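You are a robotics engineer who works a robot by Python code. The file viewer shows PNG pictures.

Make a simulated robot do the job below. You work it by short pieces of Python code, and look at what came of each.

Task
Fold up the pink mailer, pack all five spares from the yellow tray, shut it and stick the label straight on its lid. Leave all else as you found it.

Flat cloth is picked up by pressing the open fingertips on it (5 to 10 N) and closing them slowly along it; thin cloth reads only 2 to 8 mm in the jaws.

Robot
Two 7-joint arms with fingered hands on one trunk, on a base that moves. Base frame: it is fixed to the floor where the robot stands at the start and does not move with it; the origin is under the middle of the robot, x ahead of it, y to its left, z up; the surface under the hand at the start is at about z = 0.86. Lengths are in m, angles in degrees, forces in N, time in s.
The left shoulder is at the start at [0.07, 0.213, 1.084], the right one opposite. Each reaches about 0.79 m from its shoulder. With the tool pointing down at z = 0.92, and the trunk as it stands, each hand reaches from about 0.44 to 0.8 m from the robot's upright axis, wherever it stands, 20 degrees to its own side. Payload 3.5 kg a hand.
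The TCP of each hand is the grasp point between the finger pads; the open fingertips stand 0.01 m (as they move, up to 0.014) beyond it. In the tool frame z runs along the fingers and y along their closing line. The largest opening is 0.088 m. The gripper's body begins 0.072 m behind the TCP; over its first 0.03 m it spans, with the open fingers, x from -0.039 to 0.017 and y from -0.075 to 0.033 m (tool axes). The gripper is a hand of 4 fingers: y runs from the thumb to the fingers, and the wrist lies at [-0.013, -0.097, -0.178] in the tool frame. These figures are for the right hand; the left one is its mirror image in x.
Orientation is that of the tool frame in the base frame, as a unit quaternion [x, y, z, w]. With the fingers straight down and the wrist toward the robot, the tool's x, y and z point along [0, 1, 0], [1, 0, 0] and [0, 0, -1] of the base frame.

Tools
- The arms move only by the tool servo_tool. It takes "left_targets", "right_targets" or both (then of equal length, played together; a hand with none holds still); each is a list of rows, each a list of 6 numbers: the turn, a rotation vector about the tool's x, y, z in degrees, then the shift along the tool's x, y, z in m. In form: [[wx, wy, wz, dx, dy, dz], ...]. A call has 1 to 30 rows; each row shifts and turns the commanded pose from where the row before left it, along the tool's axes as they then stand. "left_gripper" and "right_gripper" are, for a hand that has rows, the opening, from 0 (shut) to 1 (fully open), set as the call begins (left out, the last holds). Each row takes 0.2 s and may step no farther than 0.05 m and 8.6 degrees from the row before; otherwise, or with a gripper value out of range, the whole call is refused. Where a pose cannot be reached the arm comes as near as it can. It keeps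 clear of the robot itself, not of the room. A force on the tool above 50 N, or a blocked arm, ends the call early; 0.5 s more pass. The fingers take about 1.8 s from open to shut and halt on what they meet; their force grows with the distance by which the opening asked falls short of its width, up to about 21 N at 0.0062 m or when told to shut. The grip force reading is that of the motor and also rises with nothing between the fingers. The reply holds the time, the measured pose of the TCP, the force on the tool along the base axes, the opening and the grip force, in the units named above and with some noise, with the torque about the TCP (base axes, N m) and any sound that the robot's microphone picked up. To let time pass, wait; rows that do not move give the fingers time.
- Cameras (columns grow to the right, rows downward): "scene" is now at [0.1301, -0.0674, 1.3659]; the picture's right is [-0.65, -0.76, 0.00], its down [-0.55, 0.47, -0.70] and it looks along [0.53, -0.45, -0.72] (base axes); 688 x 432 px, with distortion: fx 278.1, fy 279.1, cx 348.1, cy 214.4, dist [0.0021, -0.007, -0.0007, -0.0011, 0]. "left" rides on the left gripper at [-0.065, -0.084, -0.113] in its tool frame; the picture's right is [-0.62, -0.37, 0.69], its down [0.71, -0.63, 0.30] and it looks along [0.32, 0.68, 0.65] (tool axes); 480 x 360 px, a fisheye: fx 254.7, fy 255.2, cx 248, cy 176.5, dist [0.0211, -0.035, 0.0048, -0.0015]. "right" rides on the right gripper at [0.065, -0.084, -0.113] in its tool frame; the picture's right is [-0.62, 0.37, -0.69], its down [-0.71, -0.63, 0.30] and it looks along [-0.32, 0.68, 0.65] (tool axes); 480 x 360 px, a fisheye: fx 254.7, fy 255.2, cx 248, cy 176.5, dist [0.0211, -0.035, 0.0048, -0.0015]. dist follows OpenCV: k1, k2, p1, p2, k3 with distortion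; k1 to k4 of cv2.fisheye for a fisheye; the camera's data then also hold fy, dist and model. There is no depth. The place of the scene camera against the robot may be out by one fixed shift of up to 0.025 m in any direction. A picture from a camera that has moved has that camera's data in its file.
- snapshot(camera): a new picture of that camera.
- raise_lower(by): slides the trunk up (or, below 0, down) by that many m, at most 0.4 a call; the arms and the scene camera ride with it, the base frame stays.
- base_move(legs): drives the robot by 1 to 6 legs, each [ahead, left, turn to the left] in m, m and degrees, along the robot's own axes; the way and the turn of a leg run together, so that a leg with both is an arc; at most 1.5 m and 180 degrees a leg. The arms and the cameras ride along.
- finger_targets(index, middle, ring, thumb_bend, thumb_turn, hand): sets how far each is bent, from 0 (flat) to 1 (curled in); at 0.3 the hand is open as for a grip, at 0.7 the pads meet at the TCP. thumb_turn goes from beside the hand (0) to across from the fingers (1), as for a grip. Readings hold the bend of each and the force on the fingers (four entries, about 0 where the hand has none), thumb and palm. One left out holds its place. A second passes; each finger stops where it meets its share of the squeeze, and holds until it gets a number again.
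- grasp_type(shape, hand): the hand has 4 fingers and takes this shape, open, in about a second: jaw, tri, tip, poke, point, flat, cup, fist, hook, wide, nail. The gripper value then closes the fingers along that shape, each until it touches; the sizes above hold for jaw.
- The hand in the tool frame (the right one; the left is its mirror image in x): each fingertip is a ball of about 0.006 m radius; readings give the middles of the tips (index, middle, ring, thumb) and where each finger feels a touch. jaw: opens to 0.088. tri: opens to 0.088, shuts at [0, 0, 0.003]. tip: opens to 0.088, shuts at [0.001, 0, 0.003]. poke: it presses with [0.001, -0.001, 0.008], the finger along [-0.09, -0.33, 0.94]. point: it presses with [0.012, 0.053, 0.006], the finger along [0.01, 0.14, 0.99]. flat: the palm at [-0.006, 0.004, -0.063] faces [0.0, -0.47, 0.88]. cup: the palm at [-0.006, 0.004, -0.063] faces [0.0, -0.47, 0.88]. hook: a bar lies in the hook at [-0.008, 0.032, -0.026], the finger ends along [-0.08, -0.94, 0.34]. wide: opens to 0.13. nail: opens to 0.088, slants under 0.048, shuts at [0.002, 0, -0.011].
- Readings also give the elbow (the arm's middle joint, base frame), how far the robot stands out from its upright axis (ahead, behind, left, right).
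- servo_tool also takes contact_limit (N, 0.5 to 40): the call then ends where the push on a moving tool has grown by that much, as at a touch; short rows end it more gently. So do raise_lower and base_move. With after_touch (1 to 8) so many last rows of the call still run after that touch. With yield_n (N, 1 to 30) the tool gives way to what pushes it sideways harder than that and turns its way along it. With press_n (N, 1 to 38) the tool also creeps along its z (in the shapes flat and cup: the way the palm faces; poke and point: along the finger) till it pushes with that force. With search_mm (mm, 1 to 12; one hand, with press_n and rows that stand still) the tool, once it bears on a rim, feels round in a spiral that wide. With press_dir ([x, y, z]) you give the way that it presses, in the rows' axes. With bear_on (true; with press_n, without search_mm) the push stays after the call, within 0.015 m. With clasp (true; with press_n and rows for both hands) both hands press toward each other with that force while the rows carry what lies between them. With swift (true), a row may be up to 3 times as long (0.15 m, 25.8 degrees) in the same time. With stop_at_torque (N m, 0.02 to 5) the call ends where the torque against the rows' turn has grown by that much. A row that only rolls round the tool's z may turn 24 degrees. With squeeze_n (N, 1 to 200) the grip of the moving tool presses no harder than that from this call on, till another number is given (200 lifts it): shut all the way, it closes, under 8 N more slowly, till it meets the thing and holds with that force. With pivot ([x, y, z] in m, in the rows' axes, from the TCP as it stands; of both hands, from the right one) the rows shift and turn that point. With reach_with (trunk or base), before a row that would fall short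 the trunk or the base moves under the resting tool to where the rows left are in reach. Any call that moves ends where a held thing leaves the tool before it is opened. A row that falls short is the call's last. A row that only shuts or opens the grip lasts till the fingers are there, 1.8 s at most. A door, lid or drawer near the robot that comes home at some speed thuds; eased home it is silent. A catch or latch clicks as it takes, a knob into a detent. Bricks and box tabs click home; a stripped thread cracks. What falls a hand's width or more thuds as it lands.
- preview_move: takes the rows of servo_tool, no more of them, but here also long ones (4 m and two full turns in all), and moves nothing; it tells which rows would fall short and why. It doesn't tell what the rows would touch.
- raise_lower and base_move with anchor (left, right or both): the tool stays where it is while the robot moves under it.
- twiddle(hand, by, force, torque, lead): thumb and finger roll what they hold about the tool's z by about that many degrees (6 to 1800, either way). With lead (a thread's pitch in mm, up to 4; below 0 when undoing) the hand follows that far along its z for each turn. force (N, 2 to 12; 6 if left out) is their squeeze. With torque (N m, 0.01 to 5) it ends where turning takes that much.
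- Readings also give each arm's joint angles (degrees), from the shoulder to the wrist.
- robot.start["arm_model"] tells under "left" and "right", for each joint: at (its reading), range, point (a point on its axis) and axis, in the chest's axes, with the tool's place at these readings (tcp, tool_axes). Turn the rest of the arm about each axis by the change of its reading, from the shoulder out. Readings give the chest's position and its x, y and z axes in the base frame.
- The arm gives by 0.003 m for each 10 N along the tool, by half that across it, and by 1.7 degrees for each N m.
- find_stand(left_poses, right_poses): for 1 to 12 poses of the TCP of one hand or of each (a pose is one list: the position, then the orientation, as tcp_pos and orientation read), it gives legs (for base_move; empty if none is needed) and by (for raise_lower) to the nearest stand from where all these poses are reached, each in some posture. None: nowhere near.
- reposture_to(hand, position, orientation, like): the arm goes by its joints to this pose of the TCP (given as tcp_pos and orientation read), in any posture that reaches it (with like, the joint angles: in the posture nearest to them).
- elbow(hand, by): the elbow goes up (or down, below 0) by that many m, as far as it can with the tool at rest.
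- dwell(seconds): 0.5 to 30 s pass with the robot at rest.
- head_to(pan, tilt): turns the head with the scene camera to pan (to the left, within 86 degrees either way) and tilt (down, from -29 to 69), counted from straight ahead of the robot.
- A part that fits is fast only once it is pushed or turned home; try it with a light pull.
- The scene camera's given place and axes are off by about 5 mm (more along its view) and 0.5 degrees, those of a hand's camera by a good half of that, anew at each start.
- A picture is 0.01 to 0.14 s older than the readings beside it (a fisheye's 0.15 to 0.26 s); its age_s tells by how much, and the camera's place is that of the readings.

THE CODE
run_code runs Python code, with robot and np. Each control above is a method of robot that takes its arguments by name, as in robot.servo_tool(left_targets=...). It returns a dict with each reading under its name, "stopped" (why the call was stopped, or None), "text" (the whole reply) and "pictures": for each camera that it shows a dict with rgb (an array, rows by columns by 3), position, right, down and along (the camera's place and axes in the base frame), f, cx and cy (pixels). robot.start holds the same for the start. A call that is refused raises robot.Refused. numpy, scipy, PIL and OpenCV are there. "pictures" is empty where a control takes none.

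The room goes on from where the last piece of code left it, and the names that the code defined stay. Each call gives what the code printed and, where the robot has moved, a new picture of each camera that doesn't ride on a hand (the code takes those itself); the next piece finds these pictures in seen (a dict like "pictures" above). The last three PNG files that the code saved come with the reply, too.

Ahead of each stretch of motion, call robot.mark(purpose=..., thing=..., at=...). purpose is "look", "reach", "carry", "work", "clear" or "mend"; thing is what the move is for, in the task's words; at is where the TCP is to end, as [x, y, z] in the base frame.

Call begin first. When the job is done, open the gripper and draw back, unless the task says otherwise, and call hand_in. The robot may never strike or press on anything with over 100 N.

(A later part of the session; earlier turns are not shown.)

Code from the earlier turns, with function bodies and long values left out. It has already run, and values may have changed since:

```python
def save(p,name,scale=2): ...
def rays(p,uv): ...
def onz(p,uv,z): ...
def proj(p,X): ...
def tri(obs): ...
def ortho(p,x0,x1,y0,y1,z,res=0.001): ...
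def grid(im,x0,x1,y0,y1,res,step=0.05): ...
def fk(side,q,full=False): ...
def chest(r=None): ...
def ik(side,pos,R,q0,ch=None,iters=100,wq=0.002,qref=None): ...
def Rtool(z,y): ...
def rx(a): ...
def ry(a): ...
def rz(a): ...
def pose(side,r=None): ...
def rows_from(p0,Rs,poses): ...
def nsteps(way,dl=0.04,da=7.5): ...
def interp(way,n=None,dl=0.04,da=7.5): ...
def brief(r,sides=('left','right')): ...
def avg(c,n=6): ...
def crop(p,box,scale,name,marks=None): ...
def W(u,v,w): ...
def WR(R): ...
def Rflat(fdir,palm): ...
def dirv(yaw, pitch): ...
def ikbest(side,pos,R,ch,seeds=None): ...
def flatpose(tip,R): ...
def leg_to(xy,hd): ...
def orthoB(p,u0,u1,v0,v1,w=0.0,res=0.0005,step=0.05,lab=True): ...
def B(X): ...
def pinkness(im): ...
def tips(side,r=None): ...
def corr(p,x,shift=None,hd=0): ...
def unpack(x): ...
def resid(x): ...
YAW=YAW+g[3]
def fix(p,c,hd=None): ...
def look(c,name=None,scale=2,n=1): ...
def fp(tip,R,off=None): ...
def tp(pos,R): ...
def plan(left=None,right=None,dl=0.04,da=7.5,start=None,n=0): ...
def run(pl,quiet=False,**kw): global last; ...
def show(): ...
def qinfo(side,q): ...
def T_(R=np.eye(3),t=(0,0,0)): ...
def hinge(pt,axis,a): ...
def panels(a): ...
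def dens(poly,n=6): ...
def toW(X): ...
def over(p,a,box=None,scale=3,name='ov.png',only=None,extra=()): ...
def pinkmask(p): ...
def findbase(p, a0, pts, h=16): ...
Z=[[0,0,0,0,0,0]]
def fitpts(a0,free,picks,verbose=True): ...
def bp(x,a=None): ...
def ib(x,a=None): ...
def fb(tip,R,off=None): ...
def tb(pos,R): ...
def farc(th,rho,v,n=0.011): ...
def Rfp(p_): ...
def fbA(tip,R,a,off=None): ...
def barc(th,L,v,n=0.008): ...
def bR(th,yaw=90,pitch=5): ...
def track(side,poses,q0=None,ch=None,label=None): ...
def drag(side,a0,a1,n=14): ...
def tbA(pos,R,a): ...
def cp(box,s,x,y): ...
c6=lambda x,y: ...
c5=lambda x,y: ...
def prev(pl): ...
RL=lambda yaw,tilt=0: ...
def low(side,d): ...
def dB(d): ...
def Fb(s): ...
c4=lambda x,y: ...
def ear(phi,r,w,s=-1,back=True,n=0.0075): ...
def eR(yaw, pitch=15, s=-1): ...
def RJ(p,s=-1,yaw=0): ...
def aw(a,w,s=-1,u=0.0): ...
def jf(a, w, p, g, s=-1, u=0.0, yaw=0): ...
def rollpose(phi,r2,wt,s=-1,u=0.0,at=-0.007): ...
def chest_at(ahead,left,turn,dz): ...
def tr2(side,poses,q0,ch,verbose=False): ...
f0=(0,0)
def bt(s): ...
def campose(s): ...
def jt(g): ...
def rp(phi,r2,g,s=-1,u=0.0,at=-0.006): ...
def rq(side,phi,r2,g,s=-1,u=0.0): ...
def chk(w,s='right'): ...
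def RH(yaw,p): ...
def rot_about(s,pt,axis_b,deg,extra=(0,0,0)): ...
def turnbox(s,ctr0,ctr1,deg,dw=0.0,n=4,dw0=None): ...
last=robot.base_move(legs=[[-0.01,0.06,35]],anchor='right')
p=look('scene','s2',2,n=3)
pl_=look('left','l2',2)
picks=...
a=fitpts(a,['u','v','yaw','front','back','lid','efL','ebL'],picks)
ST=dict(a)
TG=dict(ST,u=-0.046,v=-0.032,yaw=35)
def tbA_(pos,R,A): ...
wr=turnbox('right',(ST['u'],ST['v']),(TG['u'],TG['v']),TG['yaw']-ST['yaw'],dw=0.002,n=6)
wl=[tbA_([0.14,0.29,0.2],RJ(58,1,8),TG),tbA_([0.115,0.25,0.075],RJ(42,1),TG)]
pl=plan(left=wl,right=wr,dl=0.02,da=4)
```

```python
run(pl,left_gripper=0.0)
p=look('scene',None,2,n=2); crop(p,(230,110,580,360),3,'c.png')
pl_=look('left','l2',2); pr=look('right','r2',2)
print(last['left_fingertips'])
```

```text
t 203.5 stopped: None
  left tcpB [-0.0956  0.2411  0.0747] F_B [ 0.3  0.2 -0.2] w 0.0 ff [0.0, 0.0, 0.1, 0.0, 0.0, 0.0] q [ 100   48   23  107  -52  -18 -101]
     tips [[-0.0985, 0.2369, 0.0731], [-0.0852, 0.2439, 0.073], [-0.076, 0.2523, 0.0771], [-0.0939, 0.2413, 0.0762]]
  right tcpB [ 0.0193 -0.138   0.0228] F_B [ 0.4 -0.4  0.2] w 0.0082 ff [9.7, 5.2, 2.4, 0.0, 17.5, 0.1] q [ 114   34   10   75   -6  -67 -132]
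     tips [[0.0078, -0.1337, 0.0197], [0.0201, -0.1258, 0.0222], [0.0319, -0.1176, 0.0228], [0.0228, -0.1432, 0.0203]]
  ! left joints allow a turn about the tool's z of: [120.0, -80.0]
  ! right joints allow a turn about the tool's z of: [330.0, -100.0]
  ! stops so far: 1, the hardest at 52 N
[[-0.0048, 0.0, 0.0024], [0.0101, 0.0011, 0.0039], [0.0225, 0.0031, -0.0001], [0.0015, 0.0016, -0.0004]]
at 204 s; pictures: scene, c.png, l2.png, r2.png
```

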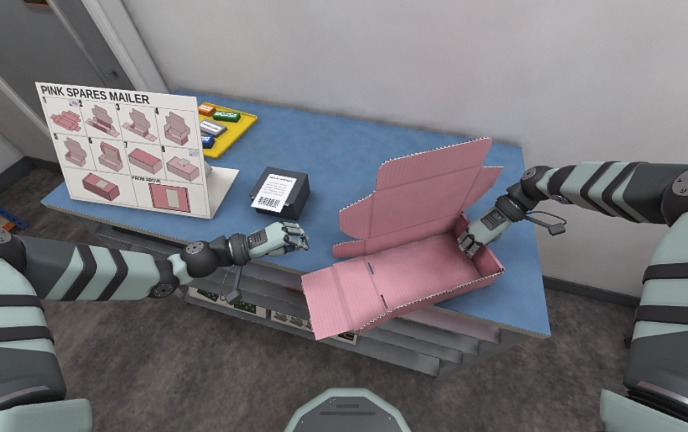

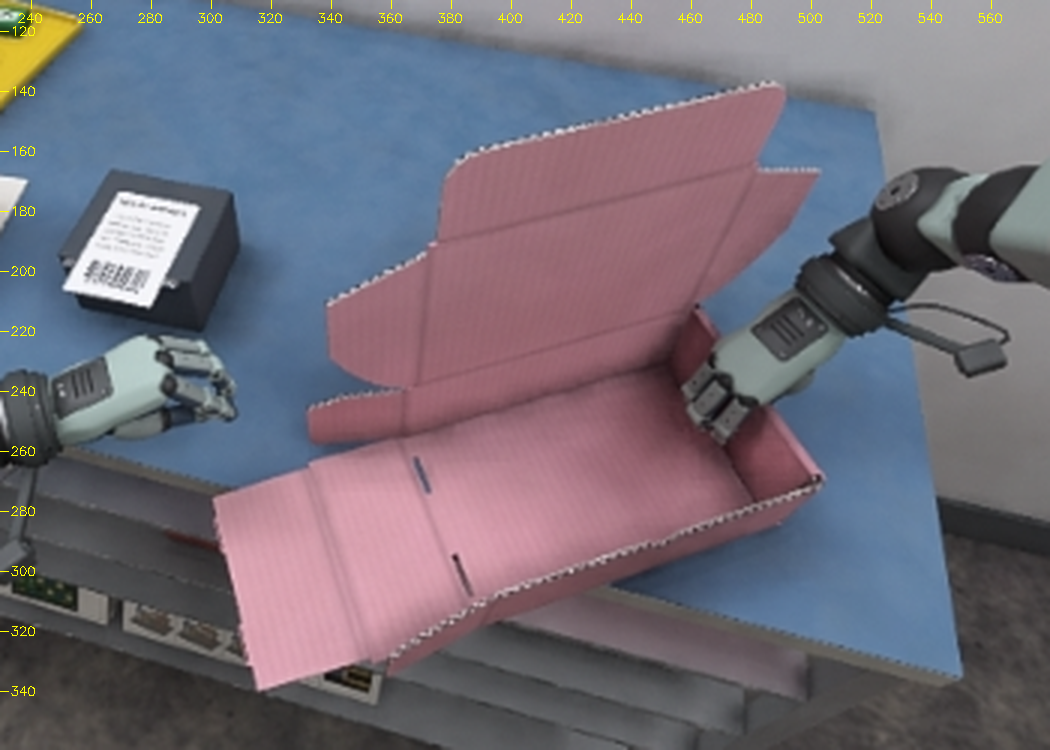

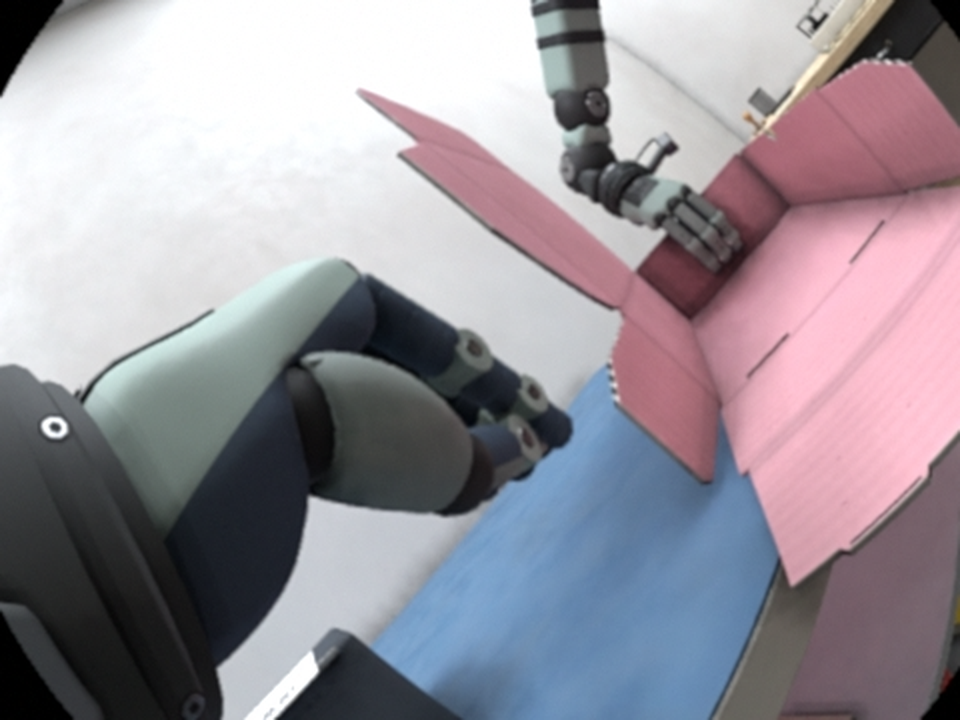

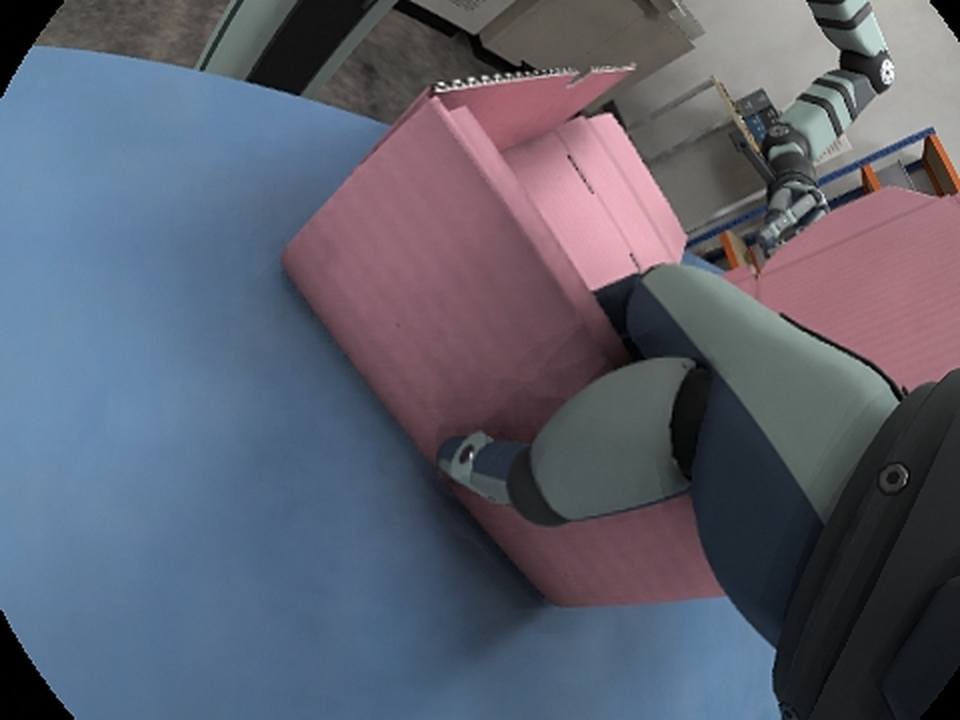

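```python
bx=(230,110,580,360)
a=dict(TG)
picks=[(p,'inL',1,cp(bx,3,258,691)),(p,'inL',2,cp(bx,3,214,497)),(p,'wingL',5,cp(bx,3,326,303)),(p,'wingR',5,cp(bx,3,821,170)),(p,'front',1,cp(bx,3,824,481)),(p,'efL',1,cp(bx,3,388,676)),(p,'sideL',2,cp(bx,3,308,463)),
 (pl_,'inL',2,cp(f0,2,791,586)),(pl_,'sideL',2,cp(f0,2,740,474)),(pl_,'ebL',1,cp(f0,2,710,482)),(pl_,'ebL',2,cp(f0,2,616,401)),(pl_,'wingL',5,cp(f0,2,397,154)),(pl_,'front',2,cp(f0,2,818,90)),
 (pr,'sideR',0,cp(f0,2,281,262)),(pr,'sideR',3,cp(f0,2,557,606)),(pr,'front',1,cp(f0,2,431,90))]
a=fitpts(a,['u','v','yaw','w','front','back','lid','efL','ebL'],picks)
over(p,a,bx,3,'ov.png'); over(pl_,a,None,2,'ov2.png')
print(ib(B(pose('right')[0]),a))
```

```text
{'u': -0.0451, 'v': -0.033, 'yaw': 32.2188, 'front': 86.5801, 'efL': -9.935, 'efR': 90, 'back': 88.2114, 'ebL': -11.2113, 'lid': 1.9626, 'ebR': 90, 'wingR': -0.9216, 'sideR': 90, 'inR': 180, 'w': 0.0028} res [0.1, -0.0, -0.4, 0.2, 0.3, -2.0, 2.0, 0.0, 0.0, 1.0, -0.7, 0.3, 0.5, -0.3, -0.2, 0.3, -0.1, -1.9, 0.5, 0.8, -0.1, -0.2, -1.0, -0.6, -1.9, -1.2, 0.5, 0.2, 0.0, -1.6, -2.4, 2.5]
[-0.0015 -0.1232  0.0228]
at 204 s; pictures: ov.png, ov2.png
```

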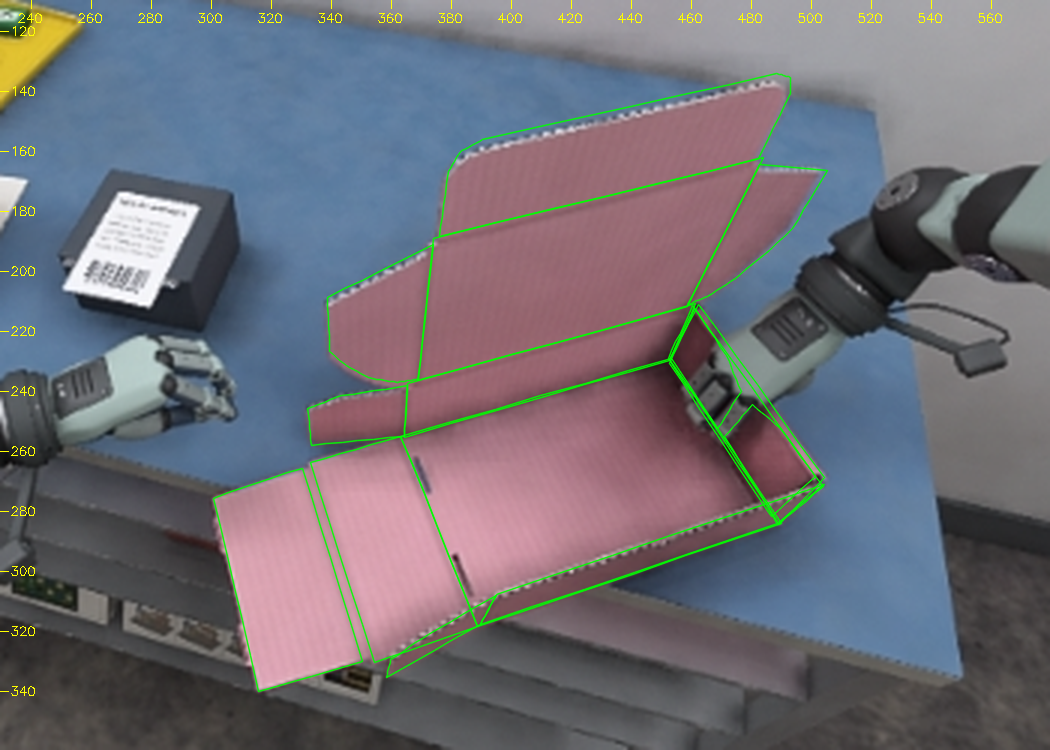

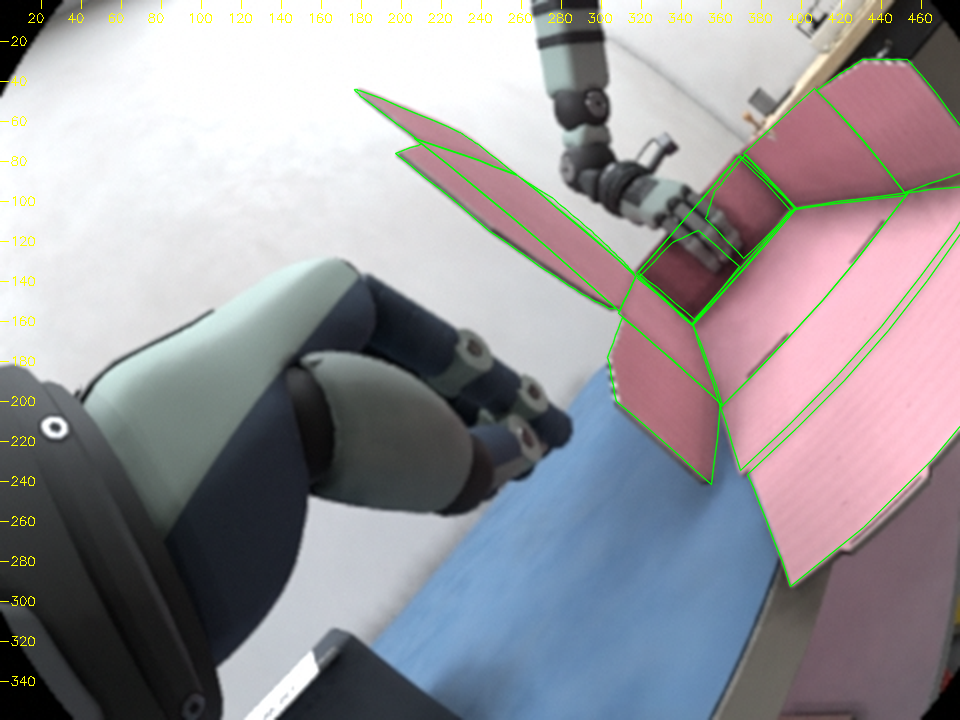

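```python
ST=dict(a,w=0.0)
IX=np.array([-0.0048,0.0,0.0024]); RG=np.array([0.0225,0.0031,-0.0001])
p0,R0_=pose('right'); c0=ib(B(p0))
Rr=RJ(89,-1,4)
wr=[tb([c0[0],-0.12,0.088],Rr),tb([-0.003,-0.09,0.1],Rr),tb([-0.003,-0.055,0.098],Rr),tb([-0.003,-0.032,0.07],Rr),tb([-0.003,-0.03,0.012],Rr)]
wl=[fb(ear(-30,0.075,0.045,1),RJ(42,1),IX),fb(ear(-24,0.06,0.036,1),RJ(42,1),IX)]
pl=plan(left=wl,right=wr,dl=0.03)
pl['right_targets']=plan(right=[(p0-[0,0,0.002],R0_)],n=2)['right_targets']+plan(right=wr,start={'right':(p0-[0,0,0.002],R0_)},dl=0.03)['right_targets']
pl['left_targets']=plan(left=wl,n=len(pl['right_targets']))['left_targets']
robot.mark(purpose='reach',thing='base panel and left back ear of the pink mailer',at=wr[-1][0].round(3).tolist())
if prev(pl):
    run(pl,right_gripper=0.8,quiet=True); chk(wr); chk(wl,'left')
    robot.mark(purpose='work',thing='base panel of the pink mailer (hold it down)',at=wr[-1][0].round(3).tolist())
    run({'right_targets':Z*5},press_n=20,bear_on=True)
    print(bt('right'))
p=look('scene',None,2,n=2); crop(p,bx,3,'c.png')
pl_=look('left','l2',2); pr=look('right','r2',2)
```

```text
10 rows: ['every row is in reach']
cmd [-0.003 -0.03   0.012] meas [-0.0008 -0.0299  0.0139]
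[[-0.0085, 0.0104, 0.0111], [0.0048, 0.0115, 0.0123], [0.0199, 0.0141, 0.0148], [0.0022, -0.0717, 0.0105]] FR [ 0.2 -0.5  0.3] FL [-0.4  0.3  0. ]
cmd [0.1158 0.176  0.0376] meas [0.1172 0.1746 0.0368]
[[0.1111, 0.1728, 0.0345], [0.1257, 0.1717, 0.0358], [0.1397, 0.1727, 0.0391], [0.1176, 0.1723, 0.0406]] FR [ 0.2 -0.5  0.3] FL [-0.4  0.3  0. ]
t 207.7 stopped: None
  left tcpB [-0.042   0.1746  0.0371] F_B [-0.9 -0.2  0.5] w 0.0 ff [0.0, 0.1, 0.0, 0.0, 0.1, 0.0] q [ 87  33  33  91 -52 -14 -95]
     tips [[-0.0467, 0.1723, 0.0338], [-0.0344, 0.1759, 0.0366], [-0.022, 0.185, 0.0395], [-0.0404, 0.1713, 0.0434]]
  right tcpB [-0.028  -0.059   0.0082] F_B [-0.9 -3.9 21.8] w 0.069 ff [0.1, 14.3, 0.0, 0.1, 8.9, 0.0] q [ 117   30   15   91   -4  -49 -125]
     tips [[-0.056, -0.029, 0.0053], [-0.0441, -0.0214, 0.0063], [-0.0339, -0.0107, 0.0092], [-0.0035, -0.0954, 0.0057]]
  ! right joints allow a turn about the tool's z of: [340.0, -90.0]
  ! stops so far: 1, the hardest at 52 N
[[-0.0071, 0.0092, 0.0053], [0.0071, 0.0093, 0.0063], [0.0213, 0.0129, 0.0092], [0.002, -0.075, 0.0057]]
at 208 s; pictures: scene, c.png, l2.png, r2.png
```

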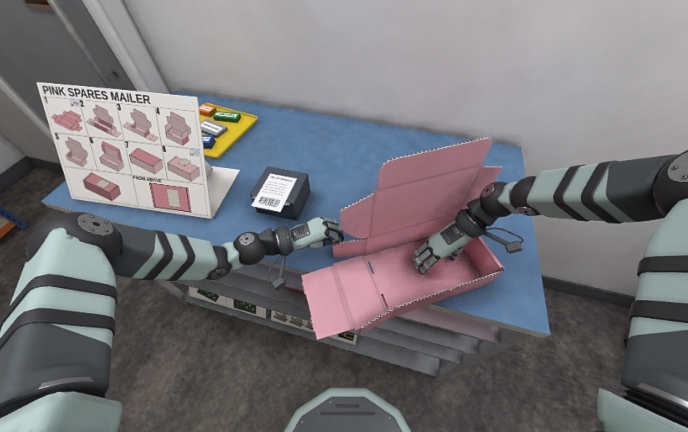

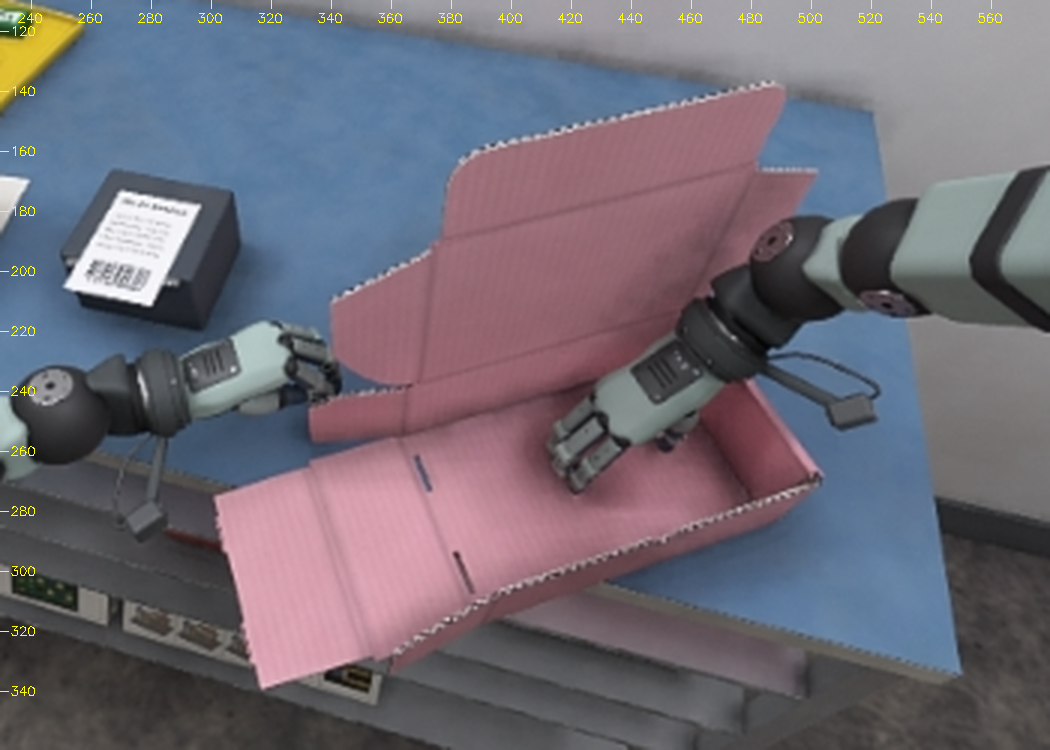

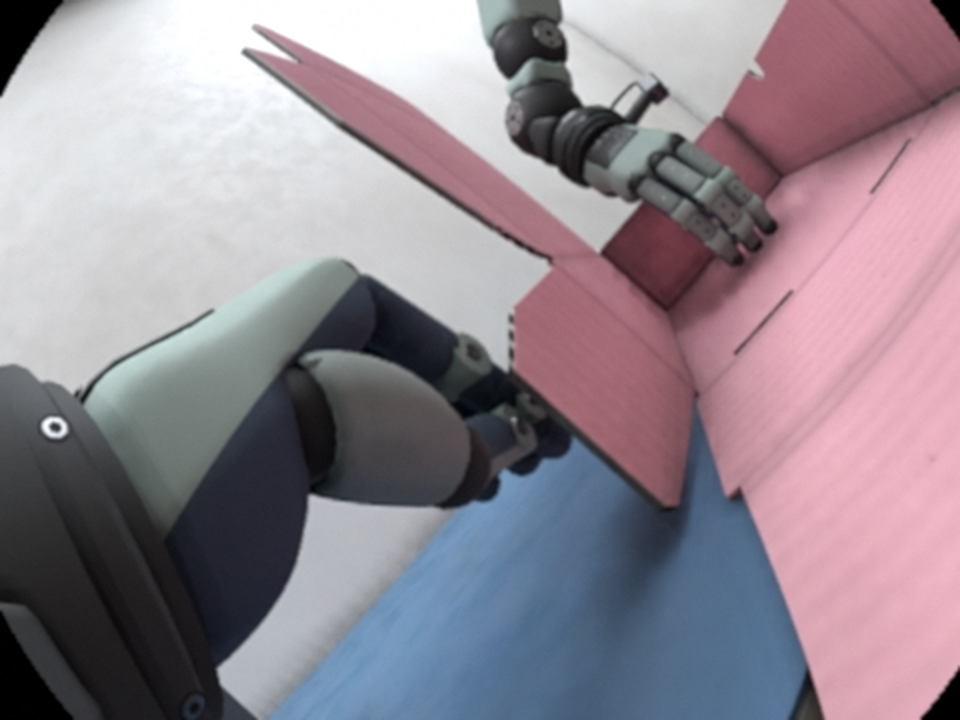

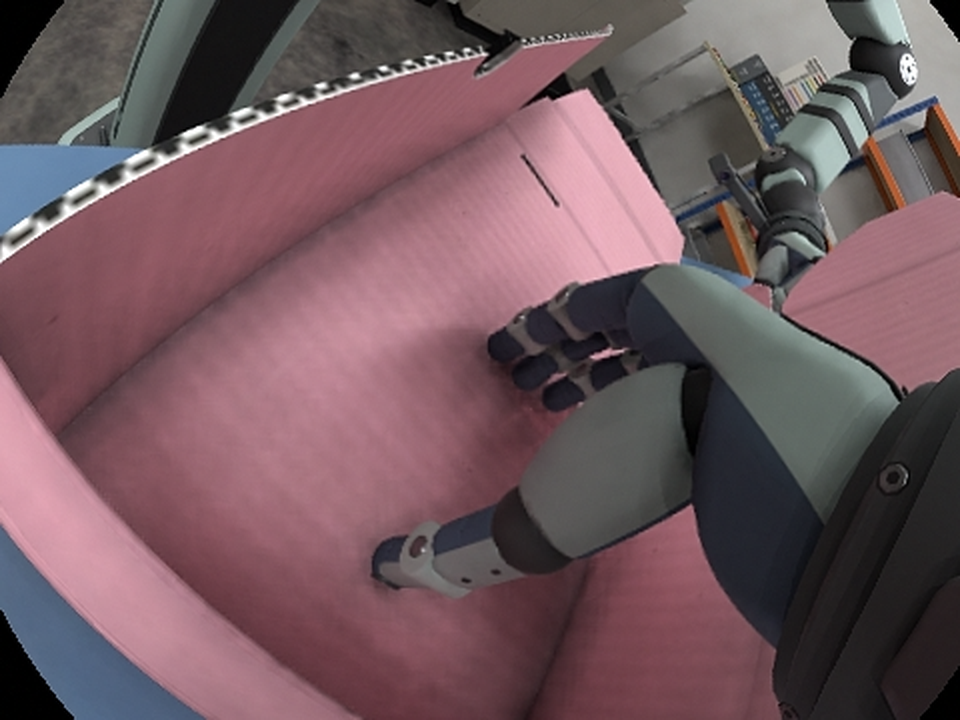

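```python
IX=np.array([-0.0048,0.004,0.0028]); RG=np.array([0.0228,0.005,0.0])
w=0.035
wl=[fb(ear(ph,r,w,1),RJ(42,1,y),IX) for ph,r,y in [(5,.06,0),(30,.06,0),(55,.061,0),(72,.063,0),(88,.064,0)]]
wl+=[fb(ear(ph,r,w+0.002,1),RJ(42,1,y),RG) for ph,r,y in [(105,.042,3),(122,.046,7),(138,.049,10)]]
wl2=[fb(ear(ph,r,w+0.002,1),RJ(42,1,y),RG) for ph,r,y in [(148,.05,12),(157,.05,13)]]
robot.mark(purpose='work',thing='left back ear of the pink mailer',at=wl2[-1][0].round(3).tolist())
pl=plan(left=wl,dl=0.018)
if prev(pl):
    run(pl,left_gripper=0.06,quiet=True); chk(wl,'left'); print(last['stopped'],last['left_finger forces'])
    if last['stopped'] is None and np.linalg.norm(last['left_ft_force'])<4:
        run(plan(left=wl2,dl=0.005),contact_limit=3); chk(wl2,'left')
p=look('scene',None,2,n=2); crop(p,(300,190,460,350),6,'c.png')
pl_=look('left','l2',2); pr=look('right','r2',2)
```

```text
10 rows: ['every row is in reach']
cmd [0.0183 0.0904 0.0333] meas [0.0178 0.0903 0.0343]
[[0.0123, 0.0894, 0.0343], [0.0292, 0.0882, 0.0369], [0.0411, 0.0875, 0.0421], [0.0187, 0.0894, 0.0406]] FR [-4.  -4.7 18.2] FL [ 0.1  0.3 -0.2]
None [0.0, 0.0, 0.7, 0.0, 0.0, 0.1]
t 211.5 stopped: None
  left tcpB [-0.0598  0.0516  0.033 ] F_B [-1.1 -0.2 -0.3] w 0.0052 ff [0.1, 0.1, 0.8, 0.0, 0.1, 0.1] q [  80   20   41  105  -53   21 -111]
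     tips [[-0.0638, 0.0478, 0.0329], [-0.0493, 0.0564, 0.0356], [-0.039, 0.0626, 0.0409], [-0.0586, 0.0513, 0.0393]]
  right tcpB [-0.0294 -0.0586  0.0101] F_B [ 0.2 -1.2 18.9] w 0.0686 ff [6.6, 2.6, 0.0, 0.0, 9.6, 0.1] q [ 117   30   15   92   -4  -49 -124]
     tips [[-0.0546, -0.0317, 0.0068], [-0.0461, -0.0207, 0.0081], [-0.0352, -0.0103, 0.0109], [-0.0053, -0.0918, 0.0062]]
  ! left joints allow a turn about the tool's z of: [130.0, -160.0]
  ! stops so far: 1, the hardest at 52 N
cmd [0.0303 0.0775 0.0333] meas [0.0327 0.0794 0.033 ]
[[0.0273, 0.0783, 0.0329], [0.0442, 0.0779, 0.0356], [0.0561, 0.0777, 0.0409], [0.0336, 0.0785, 0.0393]] FR [-0.5 -1.1 18.9] FL [-1.   0.4 -0.3]
at 211 s; pictures: scene, c.png, l2.png, r2.png
```

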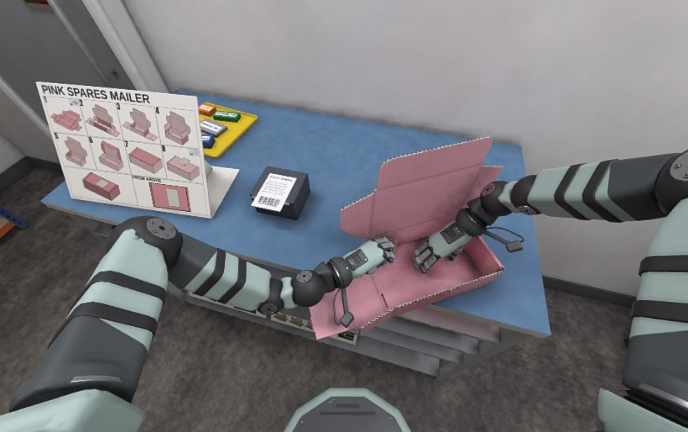

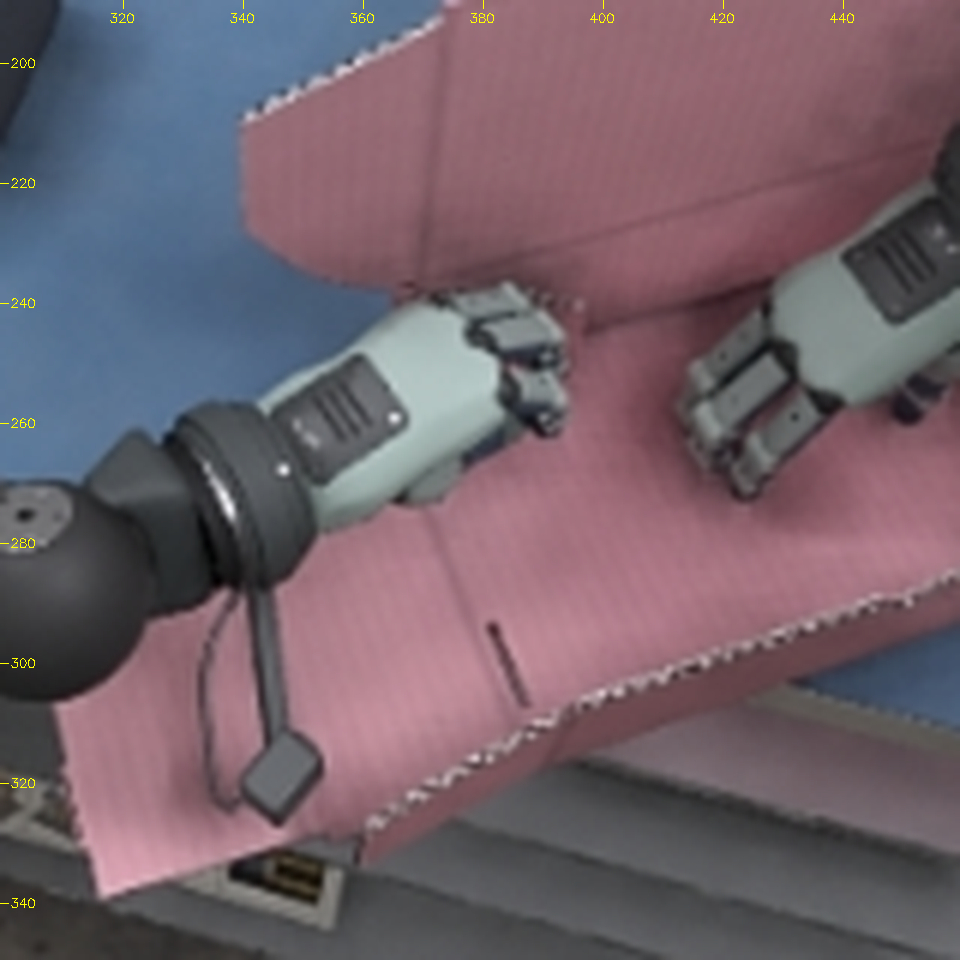

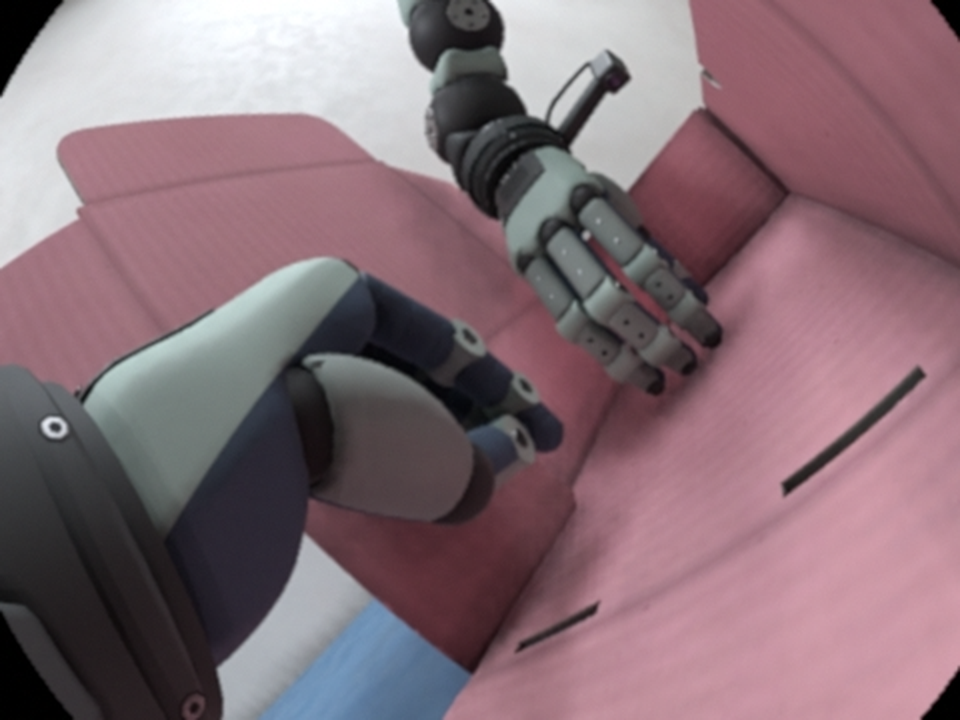

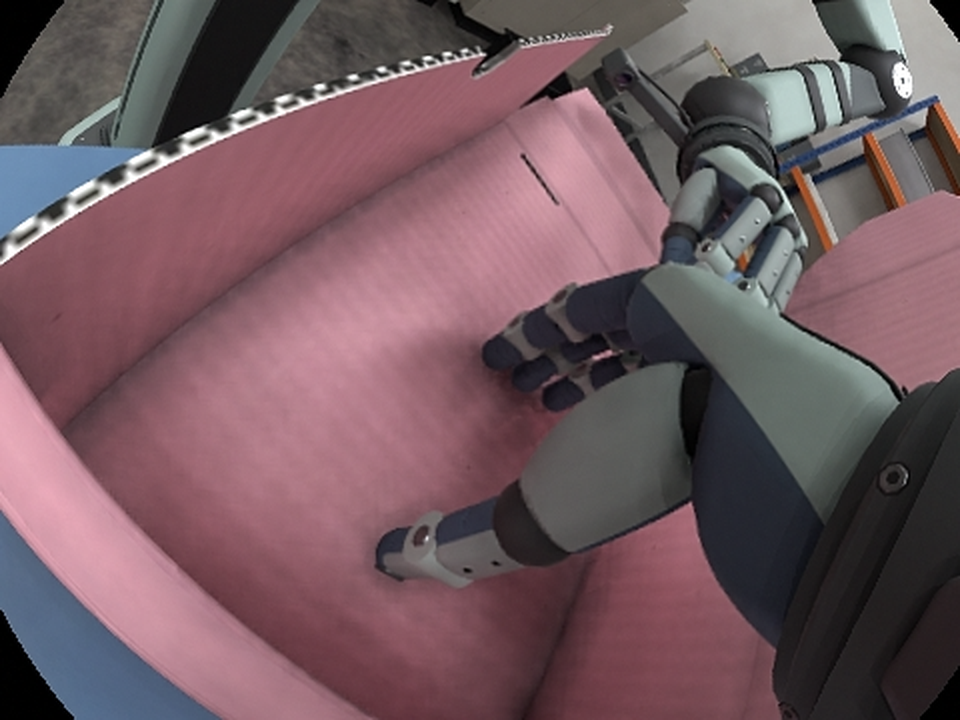

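```python
wl=[tb([0.012,0.115,0.036],RJ(42,1,8)),tb([-0.02,0.17,0.04],RJ(42,1,3)),tb([-0.075,0.222,0.044],RJ(42,1)),tb([-0.125,0.222,0.042],RJ(42,1)),fb(ear(-27,0.06,0.037,1,False),RJ(42,1),RG)]
robot.mark(purpose='reach',thing='left front ear of the pink mailer',at=wl[-1][0].round(3).tolist())
pl=plan(left=wl,dl=0.03)
if prev(pl):
    run(pl); chk(wl,'left')
p=look('scene',None,2,n=2); crop(p,(280,190,460,360),6,'c.png')
pl_=look('left','l2',2); pr=look('right','r2',2)
```

```text
10 rows: ['every row is in reach']
t 214.7 stopped: None
  left tcpB [-0.2537  0.0449  0.0348] F_B [-0.7  0.2 -0.1] w 0.0052 ff [0.0, 0.0, 0.0, 0.0, 0.1, 0.0] q [  69   30   29  133  -62   10 -147]
     tips [[-0.2584, 0.042, 0.0348], [-0.2424, 0.0473, 0.0374], [-0.2311, 0.0511, 0.0426], [-0.2526, 0.0444, 0.0411]]
  right tcpB [-0.0293 -0.0574  0.0085] F_B [-0.9 -0.  18.6] w 0.068 ff [0.4, 6.6, 0.0, 0.0, 12.0, 0.1] q [ 117   30   15   92   -4  -48 -124]
     tips [[-0.0571, -0.0269, 0.0058], [-0.0449, -0.0202, 0.0066], [-0.0352, -0.009, 0.009], [-0.0049, -0.093, 0.0057]]
  ! left joints allow a turn about the tool's z of: [100.0, -60.0]
  ! stops so far: 1, the hardest at 52 N
cmd [-0.1364  0.1759  0.0333] meas [-0.135   0.1771  0.0348]
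[[-0.1405, 0.1772, 0.0348], [-0.1241, 0.1731, 0.0374], [-0.1125, 0.1703, 0.0426], [-0.1343, 0.1761, 0.0411]] FR [-0.8  0.5 18.6] FL [-0.5  0.5 -0.1]
at 215 s; pictures: scene, c.png, l2.png, r2.png
```

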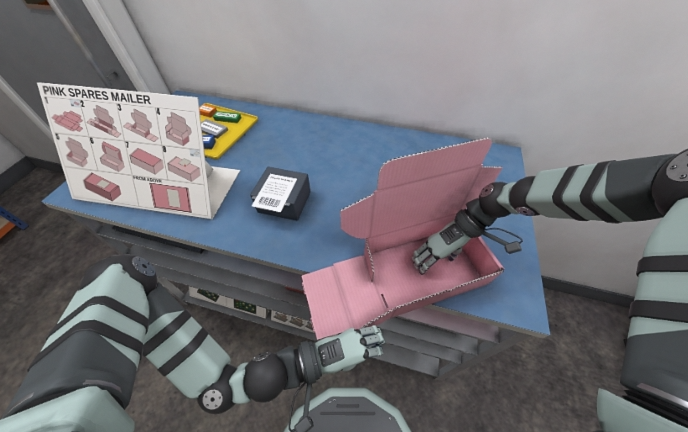

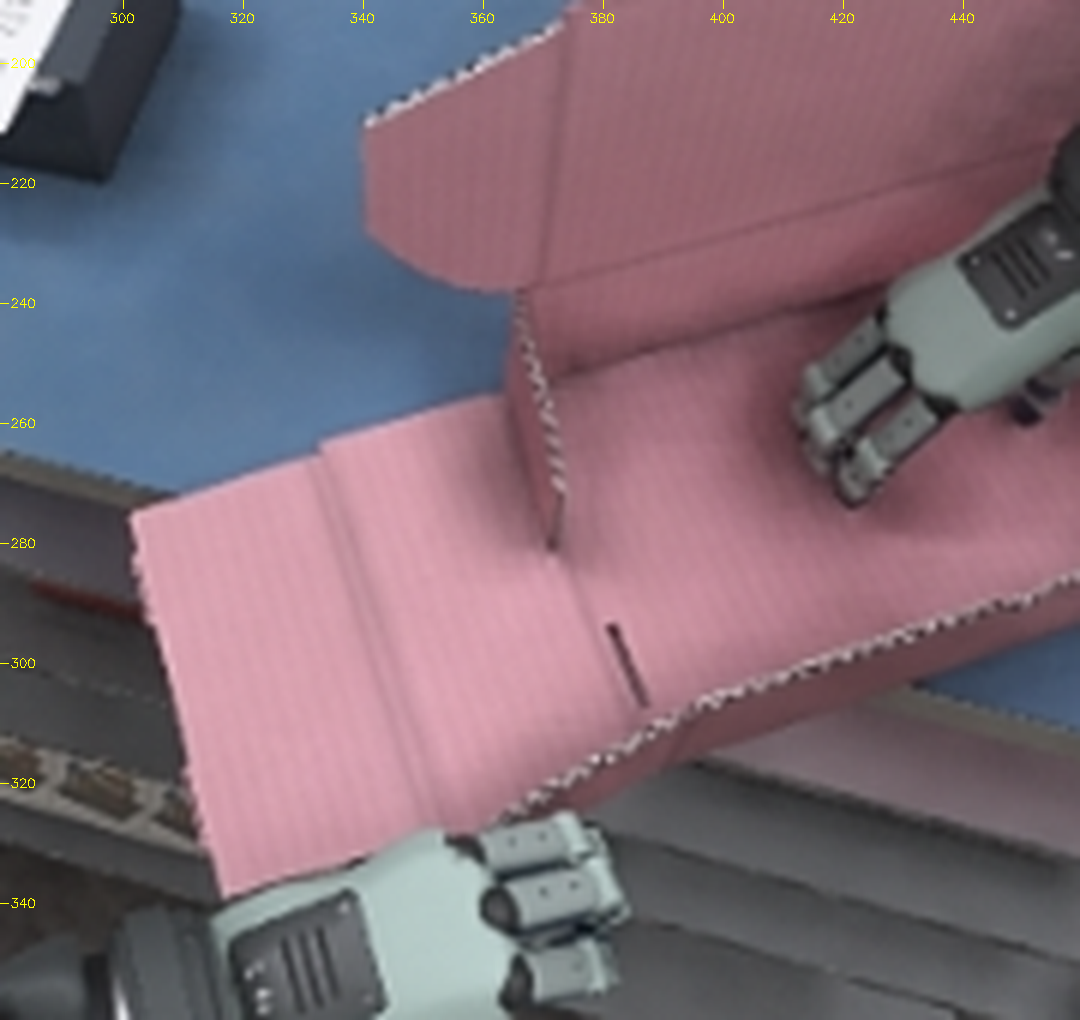

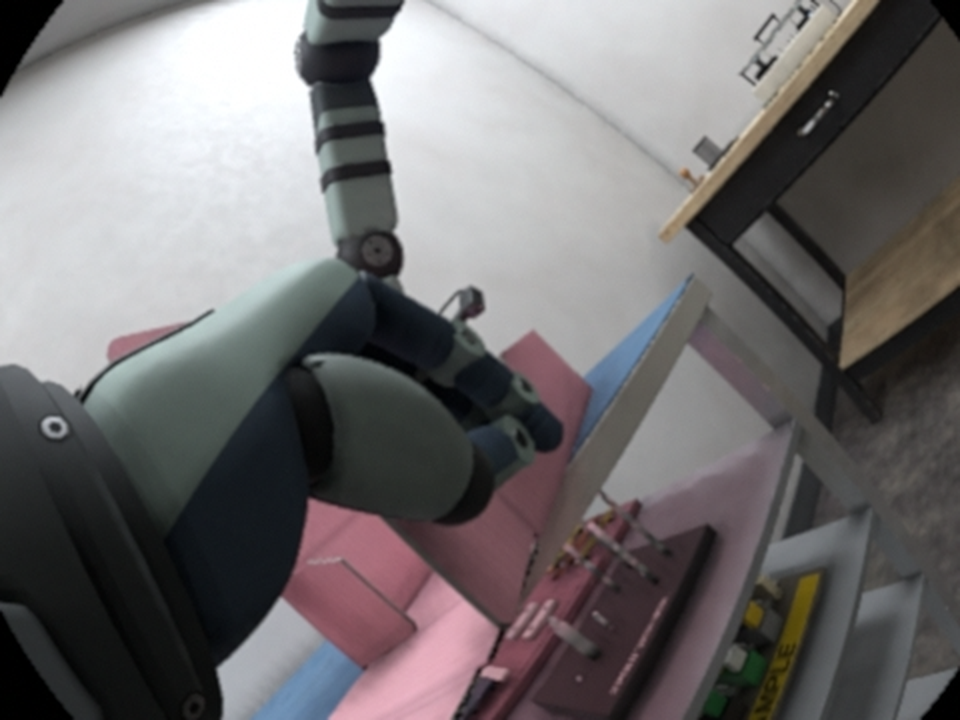

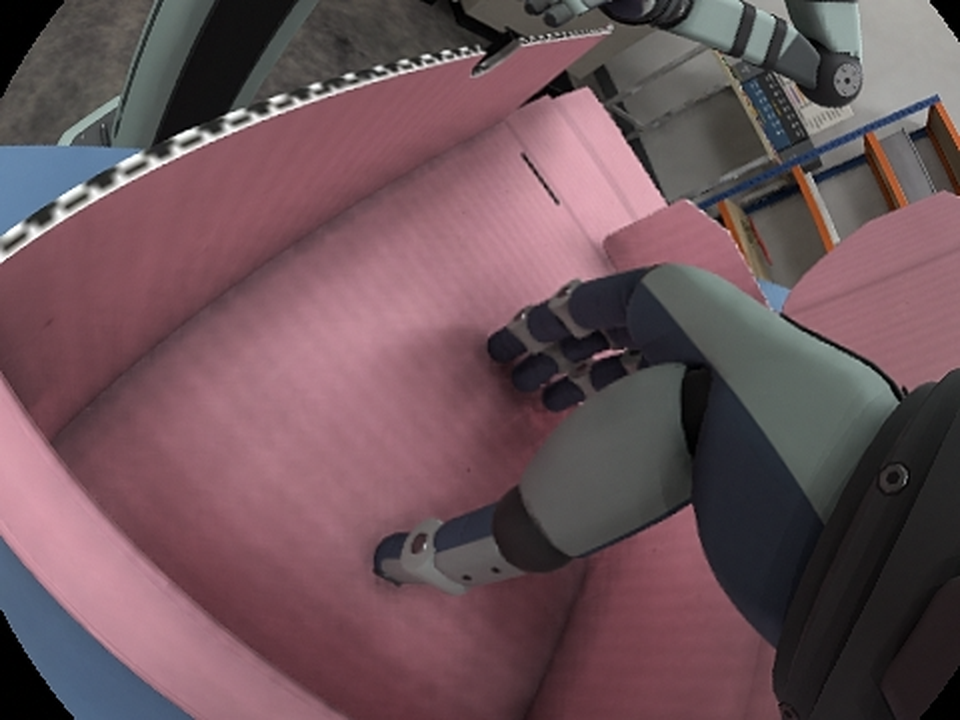

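```python
w=0.037
wl=[fb(ear(ph,r,w+0.003,1,False),RJ(42,1,y),RG) for ph,r,y in [(5,.06,0),(30,.06,0),(55,.06,0),(72,.061,0),(88,.061,0)]]
wl+=[fb(ear(ph,r,w-0.002,1,False),RJ(42,1,y),IX) for ph,r,y in [(105,.04,-2),(122,.046,-5),(140,.049,-8)]]
wl2=[fb(ear(ph,r,w-0.002,1,False),RJ(42,1,y),IX) for ph,r,y in [(151,.05,-10),(162,.05,-11)]]
robot.mark(purpose='work',thing='left front ear of the pink mailer',at=wl2[-1][0].round(3).tolist())
pl=plan(left=wl,dl=0.018)
if prev(pl):
    run(pl,quiet=True); chk(wl,'left'); print(last['stopped'],last['left_finger forces'])
    if last['stopped'] is None and np.linalg.norm(last['left_ft_force'])<4:
        run(plan(left=wl2,dl=0.005),contact_limit=3); chk(wl2,'left')
p=look('scene',None,2,n=2); crop(p,(280,190,460,360),6,'c.png')
pl_=look('left','l2',2); pr=look('right','r2',2)
```

```text
10 rows: ['every row is in reach']
cmd [-0.037   0.0938  0.0339] meas [-0.0383  0.091   0.032 ]
[[-0.0437, 0.0919, 0.032], [-0.0297, 0.0844, 0.0352], [-0.0159, 0.0814, 0.0401], [-0.0373, 0.09, 0.0377]] FR [-1.   1.5 19.7] FL [ 1.2  0.2 -0.1]
None [0.0, 0.0, 0.0, 0.0, 0.0, 0.0]
t 218.3 stopped: None
  left tcpB [-0.1322  0.0084  0.0329] F_B [ 0.6  0.4 -0.4] w 0.0051 ff [0.0, 0.0, 0.0, 0.0, 0.1, 0.0] q [  83   17   37  106  -48    1 -109]
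     tips [[-0.1366, 0.0077, 0.0323], [-0.1215, 0.0067, 0.0361], [-0.1079, 0.0108, 0.041], [-0.1308, 0.0079, 0.0386]]
  right tcpB [-0.0292 -0.0575  0.0085] F_B [-1.4  0.4 18.6] w 0.068 ff [0.3, 6.1, 0.0, 0.1, 12.6, 0.1] q [ 117   30   15   92   -4  -48 -124]
     tips [[-0.0573, -0.0274, 0.0059], [-0.0448, -0.0203, 0.0066], [-0.0351, -0.0091, 0.009], [-0.0048, -0.0931, 0.0057]]
  ! left joints allow a turn about the tool's z of: [120.0, -160.0]
  ! stops so far: 1, the hardest at 52 N
cmd [-0.0515  0.081   0.0339] meas [-0.0516  0.0814  0.0329]
[[-0.0557, 0.0832, 0.0323], [-0.0434, 0.0743, 0.0361], [-0.0298, 0.0706, 0.041], [-0.0507, 0.0803, 0.0386]] FR [-1.   1.1 18.6] FL [ 0.7 -0.  -0.4]
at 218 s; pictures: scene, c.png, l2.png, r2.png
```

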